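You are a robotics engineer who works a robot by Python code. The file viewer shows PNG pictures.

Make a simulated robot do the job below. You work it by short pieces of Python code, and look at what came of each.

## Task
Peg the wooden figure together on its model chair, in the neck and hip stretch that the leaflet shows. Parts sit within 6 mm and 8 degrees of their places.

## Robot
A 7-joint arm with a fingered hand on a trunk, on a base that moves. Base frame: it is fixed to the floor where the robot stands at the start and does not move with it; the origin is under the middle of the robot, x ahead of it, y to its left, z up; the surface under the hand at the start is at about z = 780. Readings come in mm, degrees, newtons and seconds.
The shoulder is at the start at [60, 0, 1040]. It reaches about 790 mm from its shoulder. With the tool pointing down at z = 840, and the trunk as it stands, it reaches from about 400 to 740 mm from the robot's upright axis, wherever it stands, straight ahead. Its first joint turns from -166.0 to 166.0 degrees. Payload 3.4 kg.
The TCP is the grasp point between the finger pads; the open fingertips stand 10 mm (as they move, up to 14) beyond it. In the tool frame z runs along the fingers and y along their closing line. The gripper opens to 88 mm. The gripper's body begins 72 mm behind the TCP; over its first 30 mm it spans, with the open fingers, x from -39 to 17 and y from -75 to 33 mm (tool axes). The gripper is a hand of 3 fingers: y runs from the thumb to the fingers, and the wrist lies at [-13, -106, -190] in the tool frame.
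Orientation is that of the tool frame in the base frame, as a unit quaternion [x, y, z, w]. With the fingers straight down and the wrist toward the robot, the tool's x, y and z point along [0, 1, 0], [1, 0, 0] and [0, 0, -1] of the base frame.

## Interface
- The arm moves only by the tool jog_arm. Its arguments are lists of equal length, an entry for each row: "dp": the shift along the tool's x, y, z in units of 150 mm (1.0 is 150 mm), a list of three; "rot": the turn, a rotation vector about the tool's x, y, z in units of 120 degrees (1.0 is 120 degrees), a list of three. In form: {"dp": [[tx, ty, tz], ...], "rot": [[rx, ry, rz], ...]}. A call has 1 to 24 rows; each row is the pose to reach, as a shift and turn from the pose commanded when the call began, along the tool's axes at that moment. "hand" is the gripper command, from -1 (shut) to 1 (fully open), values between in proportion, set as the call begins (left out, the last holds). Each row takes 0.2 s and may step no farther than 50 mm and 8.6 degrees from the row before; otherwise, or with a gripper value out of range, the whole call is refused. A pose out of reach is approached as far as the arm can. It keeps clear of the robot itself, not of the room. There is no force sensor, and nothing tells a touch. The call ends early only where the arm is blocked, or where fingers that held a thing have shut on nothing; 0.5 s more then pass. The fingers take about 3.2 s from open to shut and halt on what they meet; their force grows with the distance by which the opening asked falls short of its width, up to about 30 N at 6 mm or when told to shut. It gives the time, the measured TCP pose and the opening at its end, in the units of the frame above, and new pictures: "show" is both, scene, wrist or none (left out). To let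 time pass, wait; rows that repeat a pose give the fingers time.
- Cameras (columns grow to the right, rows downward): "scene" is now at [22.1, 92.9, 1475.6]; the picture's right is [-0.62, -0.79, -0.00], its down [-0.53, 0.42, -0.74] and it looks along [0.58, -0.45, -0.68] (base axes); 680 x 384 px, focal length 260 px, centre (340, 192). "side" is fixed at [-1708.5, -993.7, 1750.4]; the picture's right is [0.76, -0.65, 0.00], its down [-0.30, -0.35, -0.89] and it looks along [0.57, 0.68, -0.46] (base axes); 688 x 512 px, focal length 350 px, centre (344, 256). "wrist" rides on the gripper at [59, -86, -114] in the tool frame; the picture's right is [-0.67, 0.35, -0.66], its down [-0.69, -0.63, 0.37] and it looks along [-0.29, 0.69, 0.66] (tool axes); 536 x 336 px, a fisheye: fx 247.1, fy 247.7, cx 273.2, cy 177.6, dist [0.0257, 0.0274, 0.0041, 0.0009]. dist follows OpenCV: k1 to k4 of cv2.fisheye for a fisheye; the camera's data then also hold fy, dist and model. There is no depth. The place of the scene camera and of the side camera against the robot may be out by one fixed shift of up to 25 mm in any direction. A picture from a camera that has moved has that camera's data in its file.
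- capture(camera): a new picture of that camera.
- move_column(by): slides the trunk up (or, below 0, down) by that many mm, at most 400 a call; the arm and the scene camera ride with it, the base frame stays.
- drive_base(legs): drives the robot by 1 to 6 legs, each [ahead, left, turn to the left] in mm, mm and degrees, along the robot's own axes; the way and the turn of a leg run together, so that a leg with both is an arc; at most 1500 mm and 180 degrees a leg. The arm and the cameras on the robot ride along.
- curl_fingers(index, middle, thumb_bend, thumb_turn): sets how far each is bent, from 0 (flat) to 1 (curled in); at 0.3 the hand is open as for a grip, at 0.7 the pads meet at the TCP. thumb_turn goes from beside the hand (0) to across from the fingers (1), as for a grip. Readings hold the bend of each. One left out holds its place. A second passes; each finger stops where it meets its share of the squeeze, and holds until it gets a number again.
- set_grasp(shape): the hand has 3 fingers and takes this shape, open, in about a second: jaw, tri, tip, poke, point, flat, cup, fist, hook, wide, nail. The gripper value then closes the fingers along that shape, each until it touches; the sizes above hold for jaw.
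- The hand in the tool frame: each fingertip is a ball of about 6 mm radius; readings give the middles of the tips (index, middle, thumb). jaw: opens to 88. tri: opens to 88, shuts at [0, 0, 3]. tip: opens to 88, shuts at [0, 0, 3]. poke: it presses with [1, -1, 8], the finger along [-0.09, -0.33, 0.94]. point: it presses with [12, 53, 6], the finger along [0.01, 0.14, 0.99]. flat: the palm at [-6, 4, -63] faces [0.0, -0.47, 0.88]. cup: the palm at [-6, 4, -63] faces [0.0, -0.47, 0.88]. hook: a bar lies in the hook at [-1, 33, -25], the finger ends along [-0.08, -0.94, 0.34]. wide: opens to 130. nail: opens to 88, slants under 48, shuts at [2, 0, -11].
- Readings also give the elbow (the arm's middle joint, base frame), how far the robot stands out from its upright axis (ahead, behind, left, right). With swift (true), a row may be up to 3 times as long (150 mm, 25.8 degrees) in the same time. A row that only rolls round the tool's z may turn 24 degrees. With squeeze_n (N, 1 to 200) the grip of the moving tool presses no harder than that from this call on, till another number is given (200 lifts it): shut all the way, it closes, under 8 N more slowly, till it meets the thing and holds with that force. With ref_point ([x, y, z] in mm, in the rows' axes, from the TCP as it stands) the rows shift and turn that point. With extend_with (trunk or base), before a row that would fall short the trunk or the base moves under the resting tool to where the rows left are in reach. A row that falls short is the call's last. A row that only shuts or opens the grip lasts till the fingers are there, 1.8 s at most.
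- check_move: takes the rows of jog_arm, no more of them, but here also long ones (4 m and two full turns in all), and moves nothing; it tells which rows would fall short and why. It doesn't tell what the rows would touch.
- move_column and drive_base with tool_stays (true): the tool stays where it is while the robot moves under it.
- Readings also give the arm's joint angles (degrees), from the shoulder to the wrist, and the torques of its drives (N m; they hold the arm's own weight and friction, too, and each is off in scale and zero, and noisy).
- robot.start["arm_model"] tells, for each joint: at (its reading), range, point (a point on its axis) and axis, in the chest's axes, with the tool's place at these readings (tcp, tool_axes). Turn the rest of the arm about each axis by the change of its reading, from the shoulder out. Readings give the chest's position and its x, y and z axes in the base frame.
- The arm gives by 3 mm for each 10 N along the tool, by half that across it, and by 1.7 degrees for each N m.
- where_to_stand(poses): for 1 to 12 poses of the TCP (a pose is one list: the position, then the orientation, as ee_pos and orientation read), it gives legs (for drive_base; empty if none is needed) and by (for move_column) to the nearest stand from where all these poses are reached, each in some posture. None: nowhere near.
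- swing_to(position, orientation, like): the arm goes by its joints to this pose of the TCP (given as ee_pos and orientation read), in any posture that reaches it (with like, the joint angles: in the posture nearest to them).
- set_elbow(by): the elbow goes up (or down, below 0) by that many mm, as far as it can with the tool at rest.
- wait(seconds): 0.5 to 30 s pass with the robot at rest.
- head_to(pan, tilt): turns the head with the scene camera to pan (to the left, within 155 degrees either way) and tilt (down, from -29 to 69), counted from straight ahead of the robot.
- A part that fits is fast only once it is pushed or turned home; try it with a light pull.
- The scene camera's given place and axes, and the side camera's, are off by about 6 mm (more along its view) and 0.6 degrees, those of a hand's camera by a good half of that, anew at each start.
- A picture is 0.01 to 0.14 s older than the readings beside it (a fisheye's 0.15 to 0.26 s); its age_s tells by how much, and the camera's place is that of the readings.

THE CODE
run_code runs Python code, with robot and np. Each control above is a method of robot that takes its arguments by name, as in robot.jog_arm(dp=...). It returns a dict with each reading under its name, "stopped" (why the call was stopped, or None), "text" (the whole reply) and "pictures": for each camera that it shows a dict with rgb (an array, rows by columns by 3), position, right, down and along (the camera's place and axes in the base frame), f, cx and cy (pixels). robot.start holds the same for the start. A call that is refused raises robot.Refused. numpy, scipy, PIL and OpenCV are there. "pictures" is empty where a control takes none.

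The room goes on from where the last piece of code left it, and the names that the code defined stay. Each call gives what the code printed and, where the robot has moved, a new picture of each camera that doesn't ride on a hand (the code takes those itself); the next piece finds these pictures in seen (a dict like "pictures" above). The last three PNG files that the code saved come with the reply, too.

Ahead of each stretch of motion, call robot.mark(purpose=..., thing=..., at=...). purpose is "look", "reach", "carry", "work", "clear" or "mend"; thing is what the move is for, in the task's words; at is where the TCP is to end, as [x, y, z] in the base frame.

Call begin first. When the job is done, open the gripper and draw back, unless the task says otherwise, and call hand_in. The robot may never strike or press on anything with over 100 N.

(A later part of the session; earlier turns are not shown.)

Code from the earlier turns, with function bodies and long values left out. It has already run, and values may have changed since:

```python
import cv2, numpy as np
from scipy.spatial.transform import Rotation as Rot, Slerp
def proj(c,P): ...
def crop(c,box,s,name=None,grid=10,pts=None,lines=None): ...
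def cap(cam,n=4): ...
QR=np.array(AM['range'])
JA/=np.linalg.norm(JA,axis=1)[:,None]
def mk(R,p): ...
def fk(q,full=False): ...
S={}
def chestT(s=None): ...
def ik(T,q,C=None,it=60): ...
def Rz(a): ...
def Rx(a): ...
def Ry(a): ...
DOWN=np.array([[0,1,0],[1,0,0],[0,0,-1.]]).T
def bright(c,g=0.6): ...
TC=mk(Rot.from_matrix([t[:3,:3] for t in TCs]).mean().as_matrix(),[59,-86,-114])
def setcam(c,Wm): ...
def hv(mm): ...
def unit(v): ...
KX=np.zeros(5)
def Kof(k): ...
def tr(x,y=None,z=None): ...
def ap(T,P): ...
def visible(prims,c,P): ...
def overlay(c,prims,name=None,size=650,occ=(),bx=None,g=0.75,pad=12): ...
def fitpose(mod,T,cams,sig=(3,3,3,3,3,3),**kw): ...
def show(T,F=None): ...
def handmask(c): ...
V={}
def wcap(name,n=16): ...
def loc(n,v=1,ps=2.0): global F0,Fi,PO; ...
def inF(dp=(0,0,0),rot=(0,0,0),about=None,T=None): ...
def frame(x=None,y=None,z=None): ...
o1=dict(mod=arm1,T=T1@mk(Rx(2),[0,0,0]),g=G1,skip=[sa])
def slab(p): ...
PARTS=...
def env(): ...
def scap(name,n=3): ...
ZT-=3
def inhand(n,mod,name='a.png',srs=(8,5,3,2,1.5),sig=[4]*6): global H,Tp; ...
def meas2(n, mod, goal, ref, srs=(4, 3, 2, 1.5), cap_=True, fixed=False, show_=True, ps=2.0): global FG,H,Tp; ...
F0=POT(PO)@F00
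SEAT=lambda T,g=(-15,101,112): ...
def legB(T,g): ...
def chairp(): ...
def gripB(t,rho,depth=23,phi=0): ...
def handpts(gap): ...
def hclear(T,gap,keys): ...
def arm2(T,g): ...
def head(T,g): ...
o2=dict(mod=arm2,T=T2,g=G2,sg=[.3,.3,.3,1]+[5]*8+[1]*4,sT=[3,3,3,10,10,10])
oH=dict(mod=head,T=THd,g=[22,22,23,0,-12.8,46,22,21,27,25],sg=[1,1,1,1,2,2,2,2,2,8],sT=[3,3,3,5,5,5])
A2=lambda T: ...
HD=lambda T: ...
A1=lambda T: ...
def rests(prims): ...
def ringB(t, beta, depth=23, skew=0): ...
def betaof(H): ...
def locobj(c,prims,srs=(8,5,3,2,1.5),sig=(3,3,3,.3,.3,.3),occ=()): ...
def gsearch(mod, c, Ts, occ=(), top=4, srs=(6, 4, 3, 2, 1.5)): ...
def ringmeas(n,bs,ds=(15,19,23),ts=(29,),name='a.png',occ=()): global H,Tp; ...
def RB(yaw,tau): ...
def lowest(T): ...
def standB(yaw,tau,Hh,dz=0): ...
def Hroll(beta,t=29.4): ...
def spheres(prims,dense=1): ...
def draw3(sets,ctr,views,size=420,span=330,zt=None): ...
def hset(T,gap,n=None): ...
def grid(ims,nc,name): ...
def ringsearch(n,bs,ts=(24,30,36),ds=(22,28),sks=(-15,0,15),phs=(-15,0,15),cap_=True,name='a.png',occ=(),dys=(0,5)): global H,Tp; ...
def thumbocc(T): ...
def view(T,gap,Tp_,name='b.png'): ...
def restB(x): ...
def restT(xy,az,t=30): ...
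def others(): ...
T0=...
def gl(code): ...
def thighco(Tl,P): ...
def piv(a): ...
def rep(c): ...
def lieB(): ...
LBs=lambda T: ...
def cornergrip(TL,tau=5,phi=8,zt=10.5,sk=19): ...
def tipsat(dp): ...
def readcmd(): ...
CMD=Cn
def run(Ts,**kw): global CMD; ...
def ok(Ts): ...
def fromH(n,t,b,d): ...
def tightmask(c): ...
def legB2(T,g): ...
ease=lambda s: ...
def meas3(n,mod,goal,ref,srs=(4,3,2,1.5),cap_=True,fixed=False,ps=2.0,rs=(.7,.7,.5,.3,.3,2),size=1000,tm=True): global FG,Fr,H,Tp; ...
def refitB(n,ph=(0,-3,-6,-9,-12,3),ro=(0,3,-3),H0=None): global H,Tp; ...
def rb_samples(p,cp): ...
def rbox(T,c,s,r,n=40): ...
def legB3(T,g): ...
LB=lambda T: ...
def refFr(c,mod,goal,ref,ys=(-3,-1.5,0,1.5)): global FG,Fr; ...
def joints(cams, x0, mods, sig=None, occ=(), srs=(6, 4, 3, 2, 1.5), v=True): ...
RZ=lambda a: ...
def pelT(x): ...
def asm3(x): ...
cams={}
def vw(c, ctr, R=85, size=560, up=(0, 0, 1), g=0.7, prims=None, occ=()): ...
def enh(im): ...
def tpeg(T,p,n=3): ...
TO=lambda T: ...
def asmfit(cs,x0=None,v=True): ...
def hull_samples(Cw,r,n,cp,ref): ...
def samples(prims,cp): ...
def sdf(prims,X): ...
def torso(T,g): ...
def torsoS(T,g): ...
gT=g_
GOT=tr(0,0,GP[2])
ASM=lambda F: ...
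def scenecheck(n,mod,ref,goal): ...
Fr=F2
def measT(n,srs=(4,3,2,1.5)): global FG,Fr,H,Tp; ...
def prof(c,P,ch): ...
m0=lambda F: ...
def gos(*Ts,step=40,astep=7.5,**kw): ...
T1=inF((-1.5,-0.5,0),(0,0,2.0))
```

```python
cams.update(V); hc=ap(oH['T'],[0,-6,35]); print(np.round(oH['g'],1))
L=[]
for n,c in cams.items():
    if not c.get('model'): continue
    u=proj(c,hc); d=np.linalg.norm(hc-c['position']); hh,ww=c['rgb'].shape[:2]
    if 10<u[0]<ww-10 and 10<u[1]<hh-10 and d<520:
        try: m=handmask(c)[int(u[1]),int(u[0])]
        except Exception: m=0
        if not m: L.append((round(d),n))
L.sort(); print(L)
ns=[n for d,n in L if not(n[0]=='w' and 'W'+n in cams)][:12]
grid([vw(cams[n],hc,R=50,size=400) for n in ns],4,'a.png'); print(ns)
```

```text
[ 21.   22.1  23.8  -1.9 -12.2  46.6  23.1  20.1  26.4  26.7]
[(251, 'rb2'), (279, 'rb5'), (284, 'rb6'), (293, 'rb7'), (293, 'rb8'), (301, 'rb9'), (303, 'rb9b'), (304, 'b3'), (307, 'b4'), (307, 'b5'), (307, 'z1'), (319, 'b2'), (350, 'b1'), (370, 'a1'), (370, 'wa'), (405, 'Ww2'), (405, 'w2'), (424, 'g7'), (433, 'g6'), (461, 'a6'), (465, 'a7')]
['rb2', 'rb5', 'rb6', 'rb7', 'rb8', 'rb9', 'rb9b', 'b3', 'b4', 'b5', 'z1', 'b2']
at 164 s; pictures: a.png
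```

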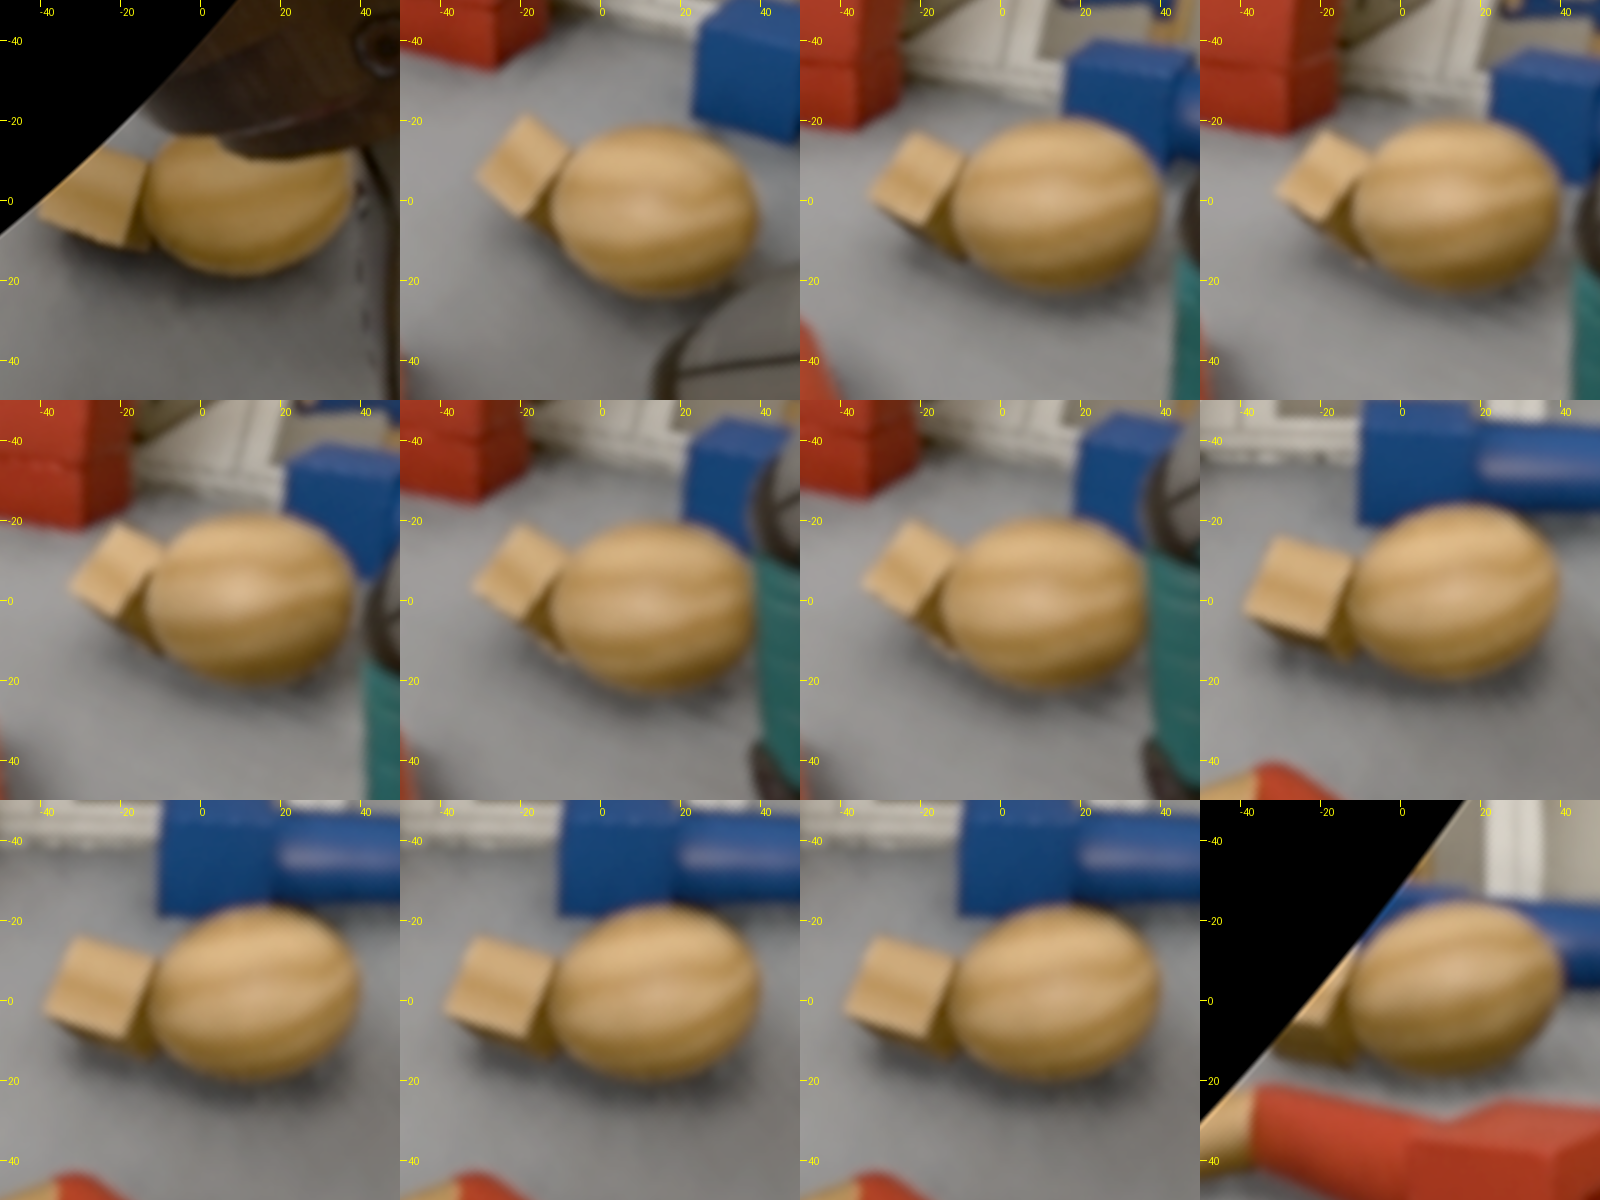

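```python
TTo=F0@tr(0.3,0,-0.3)@GOT; PARTS['torso']=lambda:TO(TTo); GOH=tr(0,0,gT[13]); GO2=tr(0,gT[21],gT[16]); GO1=tr(0,-gT[21],gT[16])
print(QR.T,JA[6],np.linalg.inv(T0)[:3,:3]@JA[6])
def camview(G,gap):
    # camera in the part frame, for a tool pose G in the part frame
    c=dict(Kof(KX)); c['rgb']=np.zeros((336,536,3),np.uint8); c['model']='fisheye'; setcam(c,G@TC); c['hm']=V['t9' if gap>30 else 'p2']['hm']; return c
def visfrac(G,gap,prims,pts):
    c=camview(G,gap); return visible(prims,c,pts).mean()
gH=oH['g']; TH=oH['T']; I4=np.eye(4); ce=gH[3:6]; HP=HD(I4); npts=samples([HP[0][:-1]+(4,)],np.zeros(3))[0]
Eh=env(); Tpl=TTo@GOH; res=[]; hp=handpts(58); hp2=handpts(46)
Rs=Rot.random(6000,random_state=1).as_matrix()
for R in Rs:
    G=mk(R,ce+1.5*R[:,2]); A=TH@G; B=Tpl@G
    zc=(ap(A,hp[:,:3])[:,2]-hp[:,3]).min()-ZT
    if zc<3 or (B[:3,:3]@[-13,-106,-190])[2]<40 or (A[:3,:3]@[-13,-106,-190])[2]<90: continue
    if (sdf([HP[0]],ap(G,hp2[:,:3]))-hp2[:,3]).min()<1.5: continue
    d=(sdf(Eh['torso']+Eh['chair'][:2],ap(B,hp[:,:3]))-hp[:,3]).min()
    if d<5: continue
    res.append((G,zc,d,visfrac(G,42,HP,npts)))
print(len(res))
qn=np.array(S['joint angles']); C0=chestT()
def margin(q): return np.minimum(q-QR[:,0],QR[:,1]-q).min()
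seeds=[qn,np.array([-83,-70,-127,60,-20,60,-90.]),np.array([-54,-42,-122,118,-21,-8,-36.])]
def reach(T,C=C0):
    best=None
    for s in seeds:
        q,e=ik(T,s,C,40)
        if e<1e-3 and (best is None or margin(q)>margin(best)): best=q
    return best
res.sort(key=lambda r:-r[3]); C1=tr(60,-120,0)@C0
for G,zc,d,v in res[:60]:
    o=[reach(T@G,C) for C in(C0,C1) for T in(TH,Tpl)]
    print(round(v,2),'y',np.round(G[:3,1],2),'z',np.round(G[:3,2],2),round(zc),round(d),[None if q is None else round(margin(q)) for q in o])
```

```text
[[-164.  -84. -147.    2. -164. -115. -172.]
 [ 164.  118.  147.  147.  164.  115.  172.]] [ 0.601 -0.    -0.799] [-0.     0.602  0.799]
82
0.65 y [-0.36 -0.72 -0.59] z [-0.93  0.33  0.15] 5 7 [0, None, 9, None]
0.65 y [-0.49 -0.79  0.38] z [-0.82  0.26 -0.51] 8 9 [16, None, 18, None]
0.65 y [-0.57 -0.79 -0.2 ] z [-0.78  0.6  -0.16] 9 30 [15, None, 6, None]
0.65 y [-0.3  -0.72 -0.63] z [-0.9   0.43 -0.06] 4 12 [15, None, 22, None]
0.65 y [-0.36 -0.79 -0.5 ] z [-0.92  0.39  0.04] 4 14 [6, None, 14, None]
0.65 y [-0.58 -0.81  0.09] z [-0.77  0.51 -0.39] 9 20 [4, None, 19, None]
0.65 y [-0.43 -0.82 -0.37] z [-0.84  0.52 -0.18] 5 25 [14, None, 20, None]
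0.62 y [-0.76 -0.61  0.22] z [-0.62  0.61 -0.49] 3 17 [16, None, 4, None]
0.62 y [-0.56 -0.82 -0.06] z [-0.71  0.52 -0.47] 9 24 [15, None, 22, None]
0.62 y [-0.65 -0.61  0.45] z [-0.73  0.36 -0.57] 5 11 [1, None, 22, None]
0.62 y [-0.75 -0.66  0.05] z [-0.63  0.7  -0.34] 6 21 [15, None, 2, None]
0.62 y [-0.74 -0.67 -0.08] z [-0.6  0.7 -0.4] 6 25 [8, None, 18, None]
0.62 y [-0.57 -0.62 -0.54] z [-0.64  0.75 -0.17] 11 18 [11, None, 19, None]
0.6 y [-0.79 -0.61 -0.05] z [-0.54  0.74 -0.4 ] 3 24 [8, None, 19, None]
0.6 y [-0.76 -0.61 -0.22] z [-0.54  0.78 -0.3 ] 5 24 [5, None, 23, None]
0.6 y [-0.7  -0.56 -0.45] z [-0.47  0.83 -0.29] 4 20 [4, None, 16, None]
0.6 y [-0.77 -0.63 -0.13] z [-0.5   0.72 -0.48] 3 27 [7, None, 21, None]
0.58 y [-0.74 -0.67  0.01] z [-0.64  0.71 -0.28] 7 23 [16, None, 8, None]
0.58 y [-0.64 -0.77  0.  ] z [-0.6   0.5  -0.62] 9 22 [10, None, 18, None]
0.56 y [-0.76 -0.58 -0.28] z [-0.6   0.8  -0.01] 6 22 [13, None, 12, None]
0.56 y [-0.55 -0.81  0.18] z [-0.81  0.47 -0.35] 9 17 [0, None, 18, None]
0.56 y [-0.5  -0.79 -0.35] z [-0.58  0.6  -0.55] 8 26 [2, None, 13, None]
0.56 y [-0.55 -0.44 -0.71] z [-0.48  0.86 -0.16] 6 10 [None, None, 19, None]
0.56 y [-0.63 -0.68 -0.37] z [-0.75  0.66  0.04] 12 20 [16, None, 4, None]
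0.56 y [-0.43 -0.51 -0.75] z [-0.65  0.75 -0.13] 12 9 [4, None, 20, None]
0.56 y [-0.47 -0.77 -0.44] z [-0.63  0.64 -0.44] 7 23 [5, None, 17, None]
0.56 y [-0.58 -0.75 -0.32] z [-0.5   0.64 -0.59] 11 27 [1, None, 14, None]
0.56 y [-0.67 -0.68  0.3 ] z [-0.59  0.25 -0.77] 5 13 [4, None, 6, None]
0.56 y [-0.49 -0.56 -0.67] z [-0.52  0.8  -0.3 ] 10 14 [None, None, 20, None]
0.54 y [-0.45 -0.4  -0.8 ] z [-0.36  0.9  -0.25] 7 8 [None, None, 14, None]
0.54 y [-0.65 -0.76 -0.04] z [-0.45  0.42 -0.79] 8 23 [0, None, 4, None]
0.54 y [-0.64 -0.66 -0.39] z [-0.35  0.71 -0.62] 6 24 [None, None, 14, None]
0.54 y [-0.68 -0.61 -0.4 ] z [-0.29  0.73 -0.62] 4 24 [None, None, 14, None]
0.54 y [-0.49 -0.8  -0.34] z [-0.43  0.57 -0.7 ] 8 26 [0, None, 4, None]
0.54 y [-0.54 -0.76 -0.37] z [-0.76  0.62 -0.17] 9 25 [9, None, 14, None]
0.54 y [-0.54 -0.75 -0.38] z [-0.45  0.64 -0.62] 10 24 [0, None, 11, None]
0.52 y [-0.68 -0.7  -0.23] z [-0.27  0.53 -0.81] 6 28 [None, None, 5, None]
0.52 y [-0.56 -0.7  -0.44] z [-0.79  0.6   0.07] 11 16 [16, None, 20, None]
0.52 y [-0.54 -0.65 -0.53] z [-0.34  0.75 -0.57] 9 19 [None, None, 11, None]
0.52 y [-0.43 -0.76 -0.49] z [-0.39  0.65 -0.65] 7 21 [None, None, 4, None]
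0.5 y [-0.39 -0.49 -0.78] z [-0.22  0.87 -0.44] 9 10 [None, None, 4, 8]
0.5 y [-0.62 -0.54 -0.57] z [-0.22  0.82 -0.53] 4 17 [None, None, 11, None]
0.5 y [-0.46 -0.61 -0.64] z [-0.28  0.79 -0.55] 10 15 [None, None, 7, None]
0.48 y [-0.28 -0.68 -0.68] z [-0.77  0.58 -0.26] 4 14 [5, None, 17, None]
0.48 y [-0.38 -0.83 -0.4 ] z [-0.68  0.54 -0.49] 4 24 [2, None, 10, None]
0.48 y [-0.45 -0.88 -0.16] z [-0.7   0.46 -0.55] 5 28 [3, None, 9, None]
0.48 y [-0.34 -0.61 -0.71] z [-0.77  0.62 -0.17] 7 11 [8, None, 23, None]
0.46 y [-0.4  -0.83 -0.38] z [-0.6   0.55 -0.57] 4 25 [0, None, 7, None]
0.46 y [-0.41 -0.48 -0.78] z [-0.14  0.87 -0.46] 8 10 [None, None, 2, 13]
0.46 y [-0.45 -0.86 -0.24] z [-0.65  0.5  -0.57] 5 30 [2, None, 18, None]
0.46 y [-0.52 -0.8  -0.29] z [-0.83  0.55 -0.03] 8 26 [5, None, 25, None]
0.46 y [-0.47 -0.87  0.12] z [-0.87  0.44 -0.24] 5 19 [13, None, 19, None]
0.44 y [-0.15 -0.5  -0.86] z [-0.31  0.85 -0.44] 6 8 [None, None, 0, 12]
0.35 y [0.4  0.64 0.65] z [-0.11  0.74 -0.66] 6 17 [None, 16, None, 24]
0.35 y [0.35 0.68 0.65] z [-0.16  0.72 -0.67] 4 17 [None, 14, None, 24]
0.31 y [0.56 0.64 0.53] z [-0.1   0.68 -0.73] 10 22 [None, 23, None, 33]
0.29 y [0.44 0.73 0.52] z [-0.22  0.65 -0.73] 5 22 [None, 18, None, 30]
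0.23 y [0.57 0.66 0.49] z [-0.23  0.7  -0.67] 10 23 [None, 20, None, 31]
0.15 y [0.4  0.76 0.51] z [-0.48  0.65 -0.59] 3 23 [None, None, 0, 23]
0.12 y [0.6  0.74 0.3 ] z [-0.26  0.53 -0.8 ] 9 28 [None, 26, None, 43]
at 164 s; pictures: none, as the robot has not moved
```

```python
print(np.round(o1['g'],1).tolist(),show(o1['T'])); print(np.round(o2['g'],1).tolist(),show(o2['T']))
print([(p[0],show(p[1]),p[2]) for p in PARTS['base']()])
sets=[(spheres(A1(TTo@GO1)),(220,60,60)),(spheres(A2(TTo@GO2)),(220,120,60)),(spheres(HD(Tpl)),(220,190,120)),(spheres(ASM(F0)),(120,140,250)),(spheres(chairp()[:2]),(0,0,0)),(spheres([p if p[0]!='hull' else ('poly',p[1],np.array([(i,j) for i in range(16) for j in range(i) if i-j==4 or (i//4==j//4 and (i^j) in(1,2))]),3) for p in TO(TTo)]),(200,0,0))]
FIG=sets; U_,V_=F0[:3,0],F0[:3,1]
grid(draw3(sets,ap(F0,[-30,0,110]),[(-V_,[0,0,1]),(U_,[0,0,1]),(-V_,U_)],size=520,span=360),3,'a.png')
sd=cap('side',6); crop(sd,(370,90,660,400),4,'b.png',grid=20)
s_=scap('t9',6); crop(bright(s_,0.8),(220,130,480,384),4.5,'c.png',grid=20)
```

```text
[26.1, 25.1, 25.5, -5.0, 27.4, 10.1, -22.8, 86.8, 8.6, 8.6, 28.5, 111.7, 6.6, 56.6, 105.0, 6.8] ([337.3, -388.1, 799.1], [179.3, 84.8, -146.5])
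[26.0, 24.8, 25.4, -3.1, 23.7, 14.3, -30.8, 34.9, -45.8, -117.0, 20.9, -55.7, 10.1, 8.2, 7.5, 3.1] ([427.3, -473.1, 794.2], [41.9, 13.6, 93.0])
[('box', ([0.0, 0.0, 130.0], [0.0, 0.0, 0.0]), array([240., 240., 130.]))]
at 164 s; pictures: a.png, b.png, c.png
```

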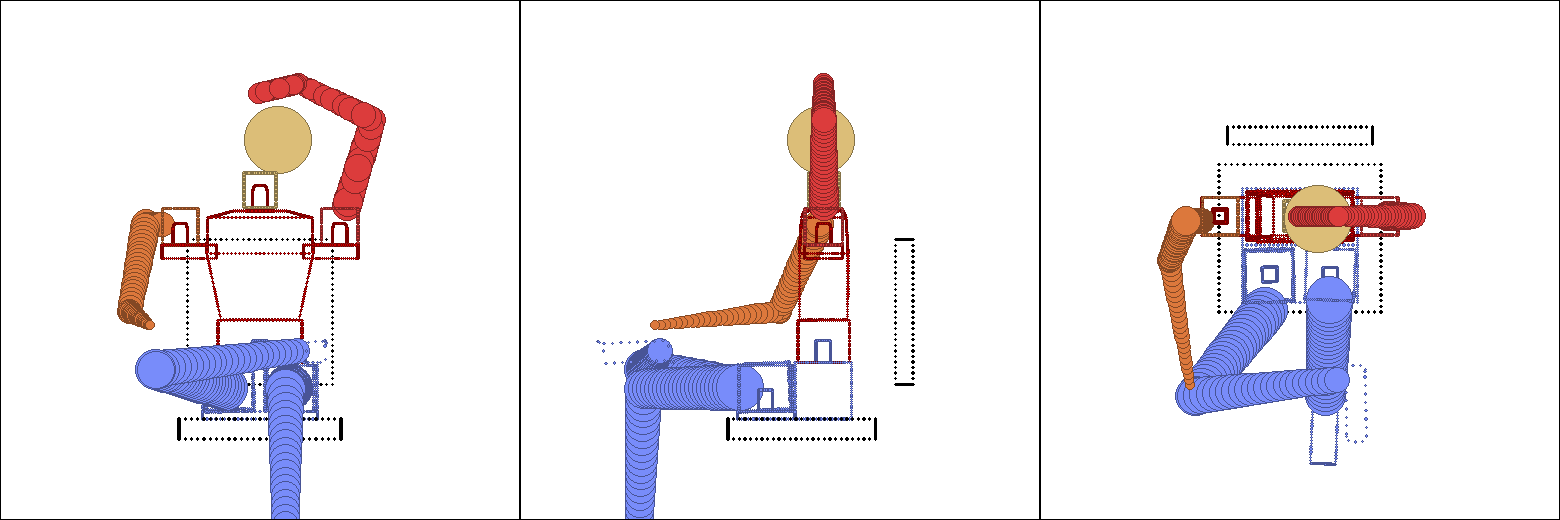

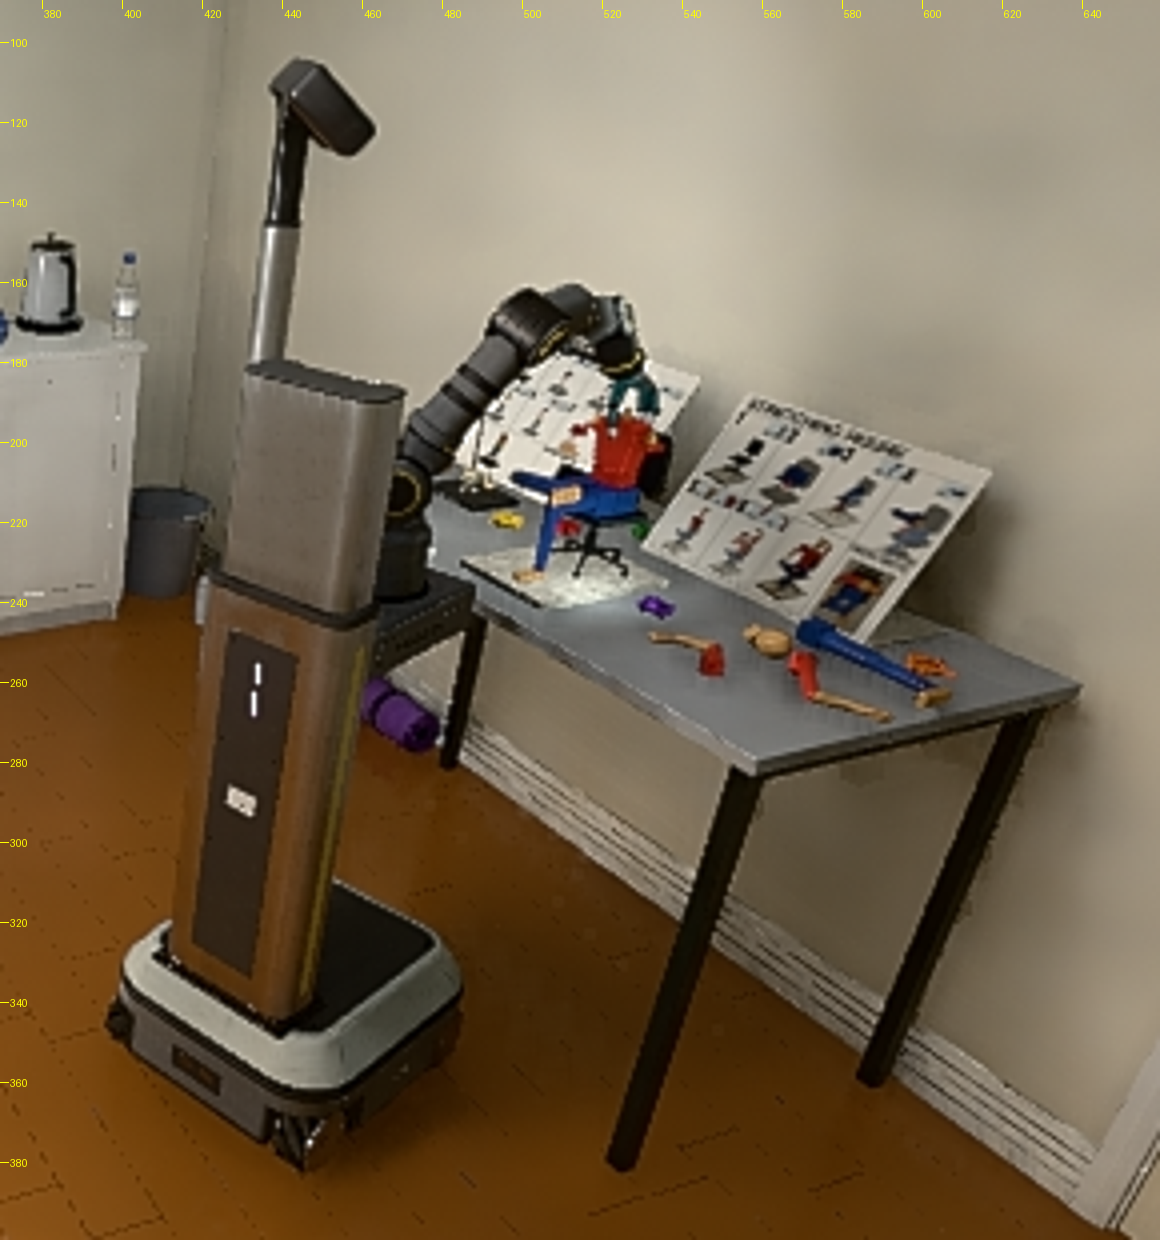

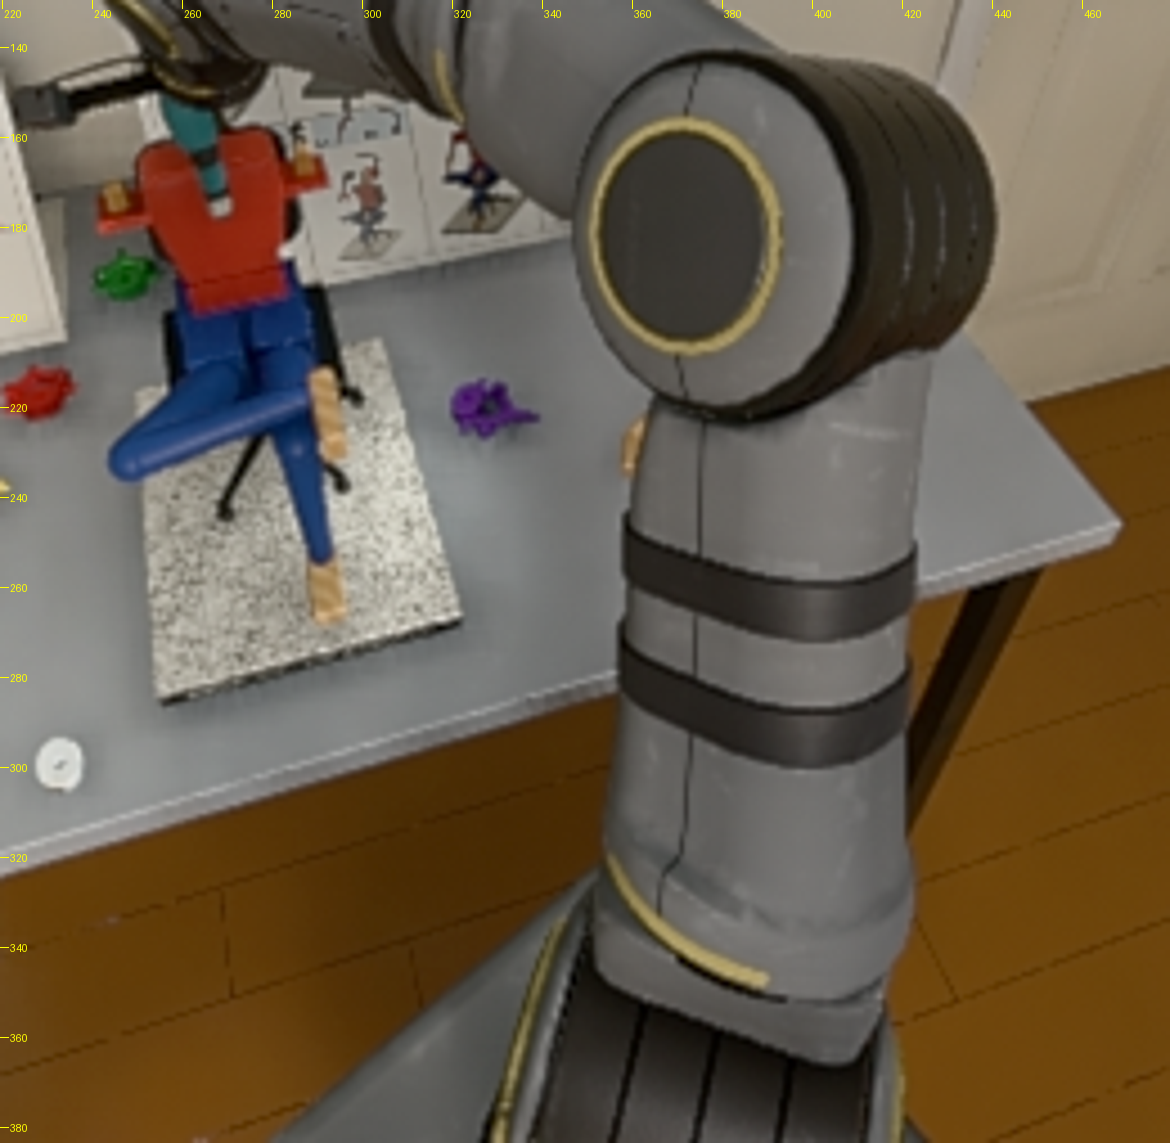

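```python
PARTS['head']=lambda:HD(TH)
g1=o1['g']; s1=np.array([0,g1[3],g1[4]]); d1=unit(np.array([0,g1[6],g1[7]])-s1)
def grip1(s=22,rho=0,b=0,depth=2.0): return mk(frame(x=d1,z=[1,0,0])@Rx(rho)@Ry(b),s1+s*d1)@tr(0,0,depth)
def grip2(a=40,flip=1,p=(0,0,14),pit=0): R=frame(y=[flip,0,0],z=[0,-np.sin(np.radians(a)),-np.cos(np.radians(a))])@Rx(pit); return mk(R,np.array(p)+R@[2,0,-3])
def gripH(az,tilt,tau=0):
    R=TH[:3,:3].T@Rz(az)@DOWN@Rx(tau)@Ry(tilt); return mk(R,ce+1.5*R[:,2]+1.5*R[:,0])
def clr(T,gap,prims): hp=handpts(gap); return (sdf(prims,ap(T,hp[:,:3]))-hp[:,3]).min()
Eh=env(); figH=Eh['torso']+Eh['chair'][:2]; fig2=figH+HD(Tpl); fig1=fig2+A2(TTo@GO2)
BS={'0':(0,0,0),'a':(60,-120,0),'b':(60,-140,70),'c':(110,-140,0),'d':(110,-140,70),'e':(160,-140,70)}
def mg(G,Tpick,Tplace): 
    o=[]
    for k,b in BS.items():
        m=[reach(T@G,tr(b)@C0) for T in(Tpick,Tplace)]; o.append(k+':'+'/'.join('-' if q is None else str(round(margin(q))) for q in m))
    return ' '.join(o)
print('HEAD')
for az in(-100,-85,-70,-55,-40, 80,95,110):
  for tilt in(25,40,55):
    G=gripH(az,tilt if az<0 else -tilt)
    print(az,tilt,'y',np.round(G[:3,1],2),'z',np.round(G[:3,2],2),'tab %d oth %d neck %d fig %d vis %.2f'%(clr(TH@G,58,Eh['table']),clr(TH@G,58,Eh['arm2']+Eh['arm1']+Eh['spare']),clr(G,44,HP[:1]),clr(Tpl@G,58,figH),visfrac(G,42,HP,npts)),mg(G,TH,Tpl))
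print('ARM2'); P2=A2(I4); n2=samples([P2[0][:-1]+(4,)],np.zeros(3))[0]
for fl in(1,-1):
  for a in(15,30,45,60):
    G=grip2(a,fl); print(fl,a,'tab %d oth %d fig %d vis %.2f'%(clr(o2['T']@G,42,Eh['table']),clr(o2['T']@G,42,Eh['arm1']+Eh['spare']),clr(TTo@GO2@G,38,fig2),visfrac(G,24,P2,n2)),mg(G,o2['T'],TTo@GO2))
print('ARM1'); P1=A1(I4); n1=samples([P1[0][:-1]+(4,)],np.zeros(3))[0]
for rho in(-15,0,15):
  for b in(-15,0):
    G=grip1(22,rho,b); print(rho,b,'z',np.round(G[:3,2],2),'tab %d fig %d vis %.2f'%(clr(o1['T']@G,36,Eh['table']),clr(TTo@GO1@G,32,fig1),visfrac(G,20,P1,n1)),mg(G,o1['T'],TTo@GO1))
```

```text
HEAD
-100 25 y [-0.41 -0.46  0.79] z [-0.9   0.36 -0.26] tab 10 oth -1 neck -8 fig -1 vis 0.60 0:1/- a:11/- b:12/- c:13/- d:16/- e:10/-
-100 40 y [-0.41 -0.46  0.79] z [-0.91  0.13 -0.39] tab 8 oth -6 neck -8 fig -1 vis 0.60 0:13/- a:18/- b:9/- c:7/- d:9/- e:7/-
-100 55 y [-0.41 -0.46  0.79] z [-0.86 -0.1  -0.5 ] tab 8 oth -11 neck -9 fig 0 vis 0.48 0:7/- a:7/- b:0/- c:5/- d:0/- e:0/-
-85 25 y [-0.53 -0.6   0.6 ] z [-0.85  0.42 -0.33] tab 10 oth 5 neck -3 fig 4 vis 0.69 0:1/- a:8/- b:11/- c:11/- d:15/- e:9/-
-85 40 y [-0.53 -0.6   0.6 ] z [-0.83  0.22 -0.51] tab 8 oth 0 neck -4 fig 4 vis 0.52 0:12/- a:18/- b:10/- c:7/- d:10/- e:9/-
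-85 55 y [-0.53 -0.6   0.6 ] z [-0.76  0.02 -0.65] tab 8 oth -8 neck -4 fig 5 vis 0.54 0:3/- a:6/- b:0/- c:5/- d:0/- e:0/-
-70 25 y [-0.62 -0.69  0.37] z [-0.78  0.49 -0.39] tab 10 oth 14 neck 2 fig 9 vis 0.54 0:0/- a:16/- b:11/- c:12/- d:15/- e:11/-
-70 40 y [-0.62 -0.69  0.37] z [-0.73  0.33 -0.59] tab 8 oth 6 neck 2 fig 10 vis 0.62 0:12/- a:21/- b:10/- c:11/- d:9/- e:9/-
-70 55 y [-0.62 -0.69  0.37] z [-0.63  0.16 -0.76] tab 8 oth -6 neck 2 fig 10 vis 0.56 0:6/- a:2/- b:0/- c:2/- d:0/- e:0/-
-55 25 y [-0.66 -0.74  0.12] z [-0.71  0.57 -0.41] tab 10 oth 24 neck 9 fig 16 vis 0.62 0:15/- a:12/- b:11/- c:16/- d:15/- e:16/-
-55 40 y [-0.66 -0.74  0.12] z [-0.62  0.46 -0.63] tab 8 oth 7 neck 9 fig 16 vis 0.60 0:13/- a:20/- b:7/- c:18/- d:6/- e:6/-
-55 55 y [-0.66 -0.74  0.12] z [-0.5   0.31 -0.81] tab 8 oth -5 neck 9 fig 16 vis 0.56 0:0/- a:14/- b:0/- c:14/- d:0/- e:0/-
-40 25 y [-0.66 -0.74 -0.14] z [-0.64  0.65 -0.41] tab 10 oth 27 neck 16 fig 26 vis 0.62 0:9/- a:18/- b:13/- c:22/- d:15/- e:16/-
-40 40 y [-0.66 -0.74 -0.14] z [-0.51  0.58 -0.63] tab 8 oth 9 neck 16 fig 25 vis 0.56 0:6/- a:17/- b:9/- c:19/- d:7/- e:7/-
-40 55 y [-0.66 -0.74 -0.14] z [-0.35  0.47 -0.81] tab 8 oth -2 neck 16 fig 25 vis 0.54 0:0/- a:5/- b:1/- c:7/- d:0/- e:1/-
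80 25 y [ 0.41  0.46 -0.79] z [-0.9   0.36 -0.26] tab 10 oth 8 neck -11 fig -3 vis 0.06 0:-/- a:7/1 b:0/16 c:11/16 d:2/25 e:4/30
80 40 y [ 0.41  0.46 -0.79] z [-0.91  0.13 -0.39] tab 9 oth 4 neck -10 fig -1 vis 0.02 0:-/- a:1/- b:0/7 c:3/7 d:0/18 e:0/24
80 55 y [ 0.41  0.46 -0.79] z [-0.86 -0.1  -0.5 ] tab 9 oth -4 neck -8 fig 0 vis 0.17 0:-/- a:0/- b:1/- c:0/1 d:0/14 e:0/21
95 25 y [ 0.53  0.6  -0.6 ] z [-0.85  0.42 -0.33] tab 10 oth 14 neck -7 fig 3 vis 0.06 0:-/- a:4/18 b:0/26 c:8/28 d:0/34 e:2/38
95 40 y [ 0.53  0.6  -0.6 ] z [-0.83  0.22 -0.51] tab 9 oth 9 neck -6 fig 4 vis 0.00 0:-/- a:0/11 b:0/25 c:1/22 d:0/32 e:0/36
95 55 y [ 0.53  0.6  -0.6 ] z [-0.76  0.02 -0.65] tab 9 oth -4 neck -4 fig 5 vis 0.02 0:-/- a:6/6 b:1/20 c:5/19 d:1/30 e:1/33
110 25 y [ 0.62  0.69 -0.37] z [-0.78  0.49 -0.39] tab 10 oth 21 neck -1 fig 9 vis 0.00 0:-/- a:1/29 b:0/27 c:5/38 d:0/32 e:0/38
110 40 y [ 0.62  0.69 -0.37] z [-0.73  0.33 -0.59] tab 9 oth 16 neck 0 fig 10 vis 0.00 0:-/- a:0/28 b:-/31 c:0/35 d:-/38 e:-/44
110 55 y [ 0.62  0.69 -0.37] z [-0.63  0.16 -0.76] tab 9 oth 0 neck 1 fig 12 vis 0.00 0:-/- a:-/27 b:0/32 c:-/35 d:-/36 e:-/41
ARM2
1 15 tab 7 oth 57 fig 5 vis 0.33 0:-/59 a:-/59 b:-/54 c:11/49 d:2/41 e:9/30
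1 30 tab 9 oth 54 fig 6 vis 0.29 0:-/10 a:9/52 b:3/59 c:17/52 d:9/50 e:14/38
1 45 tab 10 oth 52 fig 7 vis 0.31 0:-/0 a:13/45 b:7/13 c:20/43 d:12/32 e:15/41
1 60 tab 8 oth 49 fig 7 vis 0.25 0:-/0 a:13/38 b:6/- c:17/38 d:9/19 e:12/22
-1 15 tab 9 oth 57 fig 5 vis 0.48 0:0/- a:0/- b:0/- c:0/- d:0/- e:0/0
-1 30 tab 10 oth 59 fig 6 vis 0.33 0:6/- a:1/- b:2/- c:2/- d:3/- e:5/-
-1 45 tab 10 oth 55 fig 7 vis 0.33 0:0/- a:2/- b:3/- c:6/- d:5/- e:7/-
-1 60 tab 10 oth 38 fig 7 vis 0.33 0:0/- a:15/- b:13/- c:11/- d:11/- e:8/-
ARM1
-15 -15 z [ 0.93 -0.17 -0.32] tab -4 fig -9 vis 0.06 0:0/27 a:8/37 b:5/11 c:3/28 d:7/24 e:3/14
-15 0 z [ 0.97 -0.25 -0.07] tab -4 fig -7 vis 0.00 0:0/12 a:5/4 b:9/0 c:-/27 d:3/0 e:-/0
0 -15 z [ 0.97  0.07 -0.25] tab 1 fig 1 vis 0.00 0:4/32 a:4/23 b:2/20 c:5/14 d:4/11 e:4/1
0 0 z [1. 0. 0.] tab 1 fig 2 vis 0.02 0:0/24 a:3/22 b:5/1 c:-/13 d:3/0 e:-/3
15 -15 z [ 0.93  0.31 -0.18] tab -4 fig 8 vis 0.00 0:0/22 a:2/11 b:7/9 c:3/2 d:0/- e:0/-
15 0 z [0.97 0.25 0.07] tab -3 fig 9 vis 0.00 0:1/20 a:2/9 b:1/11 c:2/1 d:0/1 e:1/-
at 164 s; pictures: none, as the robot has not moved
```

```python
def ikc(T,q,C,it=25):
    q,e=ik(T,q,C,40)
    if e>1e-3: return None
    for k in range(it):
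        F,Pj,A=fk(q,True); J=np.vstack([np.cross(A,F[:3,3]-Pj).T/300,A.T]); n=np.linalg.svd(J)[2][-1]; cost=lambda q:np.sum(np.exp(-(q-QR[:,0])/10)+np.exp(-(QR[:,1]-q)/10))
        s=6*(1 if cost(q+n)<cost(q-n) else -1); q2,e=ik(T,np.clip(q+s*n,QR[:,0],QR[:,1]),C,8)
        if e>1e-3 or cost(q2)>=cost(q): break
        q=q2
    return q
def reach(T,C=C0):
    qs=[q for q in(ikc(T,s,C) for s in seeds[:2]) if q is not None]; return max(qs,key=margin) if qs else None
BS={'c':(110,-140,0),'d':(110,-140,70),'f':(160,-140,0),'e':(160,-140,70)}
for az in(-25,-10,5,20,150,165,180):
  for tilt in(15,30,45):
    G=gripH(az,tilt if az<60 else -tilt)
    print(az,tilt,'y',np.round(G[:3,1],2),'z',np.round(G[:3,2],2),'tab %d oth %d neck %d fig %d vis %.2f'%(clr(TH@G,60,Eh['table']),clr(TH@G,60,Eh['arm2']+Eh['arm1']+Eh['spare']),clr(G,44,HP[:1]),clr(Tpl@G,58,figH),visfrac(G,42,HP,npts)),mg(G,TH,Tpl))
for fl in(0,180):
 for rho in(0,10):
  for b in(-25,-10):
    G=grip1(22,rho,b,0)@RZ(fl); print(fl,rho,b,'z',np.round(G[:3,2],2),'tab %d fig %d vis %.2f'%(clr(o1['T']@G,36,Eh['table']),clr(TTo@GO1@G,32,fig1),visfrac(G,20,P1,n1)),mg(G,o1['T'],TTo@GO1))
```

```text
-25 15 y [-0.61 -0.68 -0.39] z [-0.65  0.72 -0.23] tab 11 oth 27 neck 12 fig 22 vis 0.62 c:26/- d:17/- f:20/- e:18/-
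-25 30 y [-0.61 -0.68 -0.39] z [-0.52  0.72 -0.46] tab 9 oth 19 neck 13 fig 22 vis 0.56 c:24/- d:14/- f:25/- e:15/-
-25 45 y [-0.61 -0.68 -0.39] z [-0.34  0.68 -0.65] tab 8 oth 1 neck 13 fig 22 vis 0.52 c:18/- d:8/1 f:19/- e:9/8
-10 15 y [-0.53 -0.58 -0.62] z [-0.61  0.76 -0.2 ] tab 11 oth 24 neck 6 fig 13 vis 0.58 c:26/- d:17/- f:27/- e:18/-
-10 30 y [-0.53 -0.58 -0.62] z [-0.44  0.81 -0.39] tab 9 oth 17 neck 7 fig 14 vis 0.56 c:21/- d:12/5 f:22/2 e:14/12
-10 45 y [-0.53 -0.58 -0.62] z [-0.24  0.8  -0.55] tab 8 oth 2 neck 8 fig 14 vis 0.50 c:14/6 d:6/16 f:17/10 e:7/21
5 15 y [-0.4  -0.44 -0.8 ] z [-0.58  0.8  -0.15] tab 11 oth 22 neck 1 fig 5 vis 0.56 c:24/- d:15/5 f:25/3 e:17/11
5 30 y [-0.4  -0.44 -0.8 ] z [-0.38  0.88 -0.3 ] tab 9 oth 13 neck 2 fig 7 vis 0.52 c:18/9 d:9/19 f:20/14 e:12/23
5 45 y [-0.4  -0.44 -0.8 ] z [-0.15  0.89 -0.42] tab 8 oth 1 neck 3 fig 8 vis 0.48 c:10/21 d:2/31 f:13/23 e:5/34
20 15 y [-0.25 -0.27 -0.93] z [-0.56  0.82 -0.09] tab 11 oth 13 neck -4 fig 0 vis 0.50 c:22/8 d:12/17 f:23/13 e:15/22
20 30 y [-0.25 -0.27 -0.93] z [-0.34  0.92 -0.18] tab 9 oth 9 neck -3 fig 1 vis 0.46 c:14/22 d:6/31 f:17/25 e:9/34
20 45 y [-0.25 -0.27 -0.93] z [-0.09  0.96 -0.26] tab 8 oth 3 neck -1 fig 3 vis 0.40 c:6/35 d:-/45 f:8/36 e:0/33
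150 15 y [0.63 0.71 0.31] z [-0.67  0.7  -0.24] tab 11 oth 25 neck 17 fig 27 vis 0.00 c:0/34 d:-/26 f:0/36 e:-/31
150 30 y [0.63 0.71 0.31] z [-0.54  0.69 -0.47] tab 10 oth 20 neck 17 fig 27 vis 0.00 c:-/41 d:-/34 f:-/33 e:-/30
150 45 y [0.63 0.71 0.31] z [-0.38  0.64 -0.67] tab 9 oth 9 neck 17 fig 27 vis 0.00 c:-/40 d:-/35 f:-/29 e:-/24
165 15 y [0.56 0.62 0.55] z [-0.63  0.75 -0.21] tab 11 oth 24 neck 13 fig 23 vis 0.19 c:5/31 d:5/24 f:5/35 e:4/27
165 30 y [0.56 0.62 0.55] z [-0.47  0.78 -0.41] tab 10 oth 13 neck 12 fig 22 vis 0.21 c:5/38 d:-/31 f:11/30 e:5/28
165 45 y [0.56 0.62 0.55] z [-0.27  0.76 -0.59] tab 9 oth 1 neck 11 fig 22 vis 0.27 c:-/34 d:-/31 f:1/23 e:-/20
180 15 y [0.45 0.5  0.74] z [-0.59  0.79 -0.17] tab 11 oth 12 neck 7 fig 15 vis 0.27 c:12/27 d:6/20 f:12/30 e:10/23
180 30 y [0.45 0.5  0.74] z [-0.4   0.86 -0.33] tab 10 oth 7 neck 6 fig 14 vis 0.29 c:2/33 d:-/26 f:9/29 e:5/28
180 45 y [0.45 0.5  0.74] z [-0.18  0.87 -0.47] tab 9 oth 2 neck 6 fig 14 vis 0.33 c:-/31 d:-/29 f:-/20 e:-/18
0 0 -25 z [ 0.91  0.12 -0.4 ] tab 2 fig 1 vis 0.02 c:13/17 d:15/11 f:3/8 e:9/2
0 0 -10 z [ 0.98  0.05 -0.17] tab 3 fig 2 vis 0.00 c:4/13 d:10/10 f:-/4 e:1/1
0 10 -25 z [ 0.89  0.27 -0.36] tab -1 fig 6 vis 0.02 c:17/9 d:17/3 f:7/- e:12/-
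0 10 -10 z [ 0.97  0.21 -0.12] tab 0 fig 7 vis 0.00 c:9/5 d:14/2 f:0/- e:5/-
180 0 -25 z [ 0.91  0.12 -0.4 ] tab 0 fig -6 vis 0.56 c:17/- d:8/- f:19/- e:10/-
180 0 -10 z [ 0.98  0.05 -0.17] tab 1 fig -4 vis 0.71 c:21/- d:13/- f:23/- e:15/-
180 10 -25 z [ 0.89  0.27 -0.36] tab 0 fig -1 vis 0.54 c:12/- d:3/- f:15/- e:7/-
180 10 -10 z [ 0.97  0.21 -0.12] tab 0 fig 0 vis 0.71 c:16/- d:7/- f:18/- e:10/-
at 164 s; pictures: none, as the robot has not moved
```

```python
T1=inF((0.3,0.3,3.0),(0,0,-1.4))
r=run([T1,T1])
robot.mark(purpose='clear',thing='torso',at=(T1[:3,3]+[0,0,60]).round().tolist())
Ts=[T1,T1,T1]+[tr(0,0,z)@T1 for z in(10,28,46,56,58,58)]; ok(Ts); r=run(Ts,hand=hv(52))
c=wcap('t10'); tightmask(c); loc('t10'); TTo=fitpose(TO,F0@GOT,[c],srs=(6,4,3,2,1.5),sig=(.7,.7,1,1,1,2),occ=ASM(Fr)); print(show(TTo,F0@GOT)); overlay(c,TO(TTo)+ASM(Fr),'a.png',1000)
```

```text
t 164.5 pos [574.6, -95.1, 1029.8] gap 32.8 err(world) [0.3 0.2 0.6] roterr(world) [-0.16 -0.07 -0.  ] q [-123.8, -28.3, -118.7, 90.4, -50.2, 45.8, 43.4] stopped None
every row is in reach
t 167.3 pos [573.4, -96.6, 1086.3] gap 51.6 err(world) [-0.9 -1.3 -0.9] roterr(world) [-0.   -0.1  -0.16] q [-124.0, -26.9, -116.2, 81.4, -44.9, 54.3, 36.9] stopped None
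loc t10 {'plate': (66, 0.14), 'L1': (141, 0.07), 'L2': (175, 0.07)} plate [ 1.99 -0.3   0.06] sd [0.58 0.77 0.38] [0.39 0.29 0.14] vis-read [ 1.4  1.7 -0.7]
x [-0.16, 0.25, 0.76, 0.38, 0.35, -0.43] 
 sd [0.12, 0.13, 0.19, 0.09, 0.09, 0.08] med 0.34 n 221
([-0.2, 0.3, 0.8], [0.4, 0.4, -0.4])
at 167 s; pictures: scene, side, a.png
```

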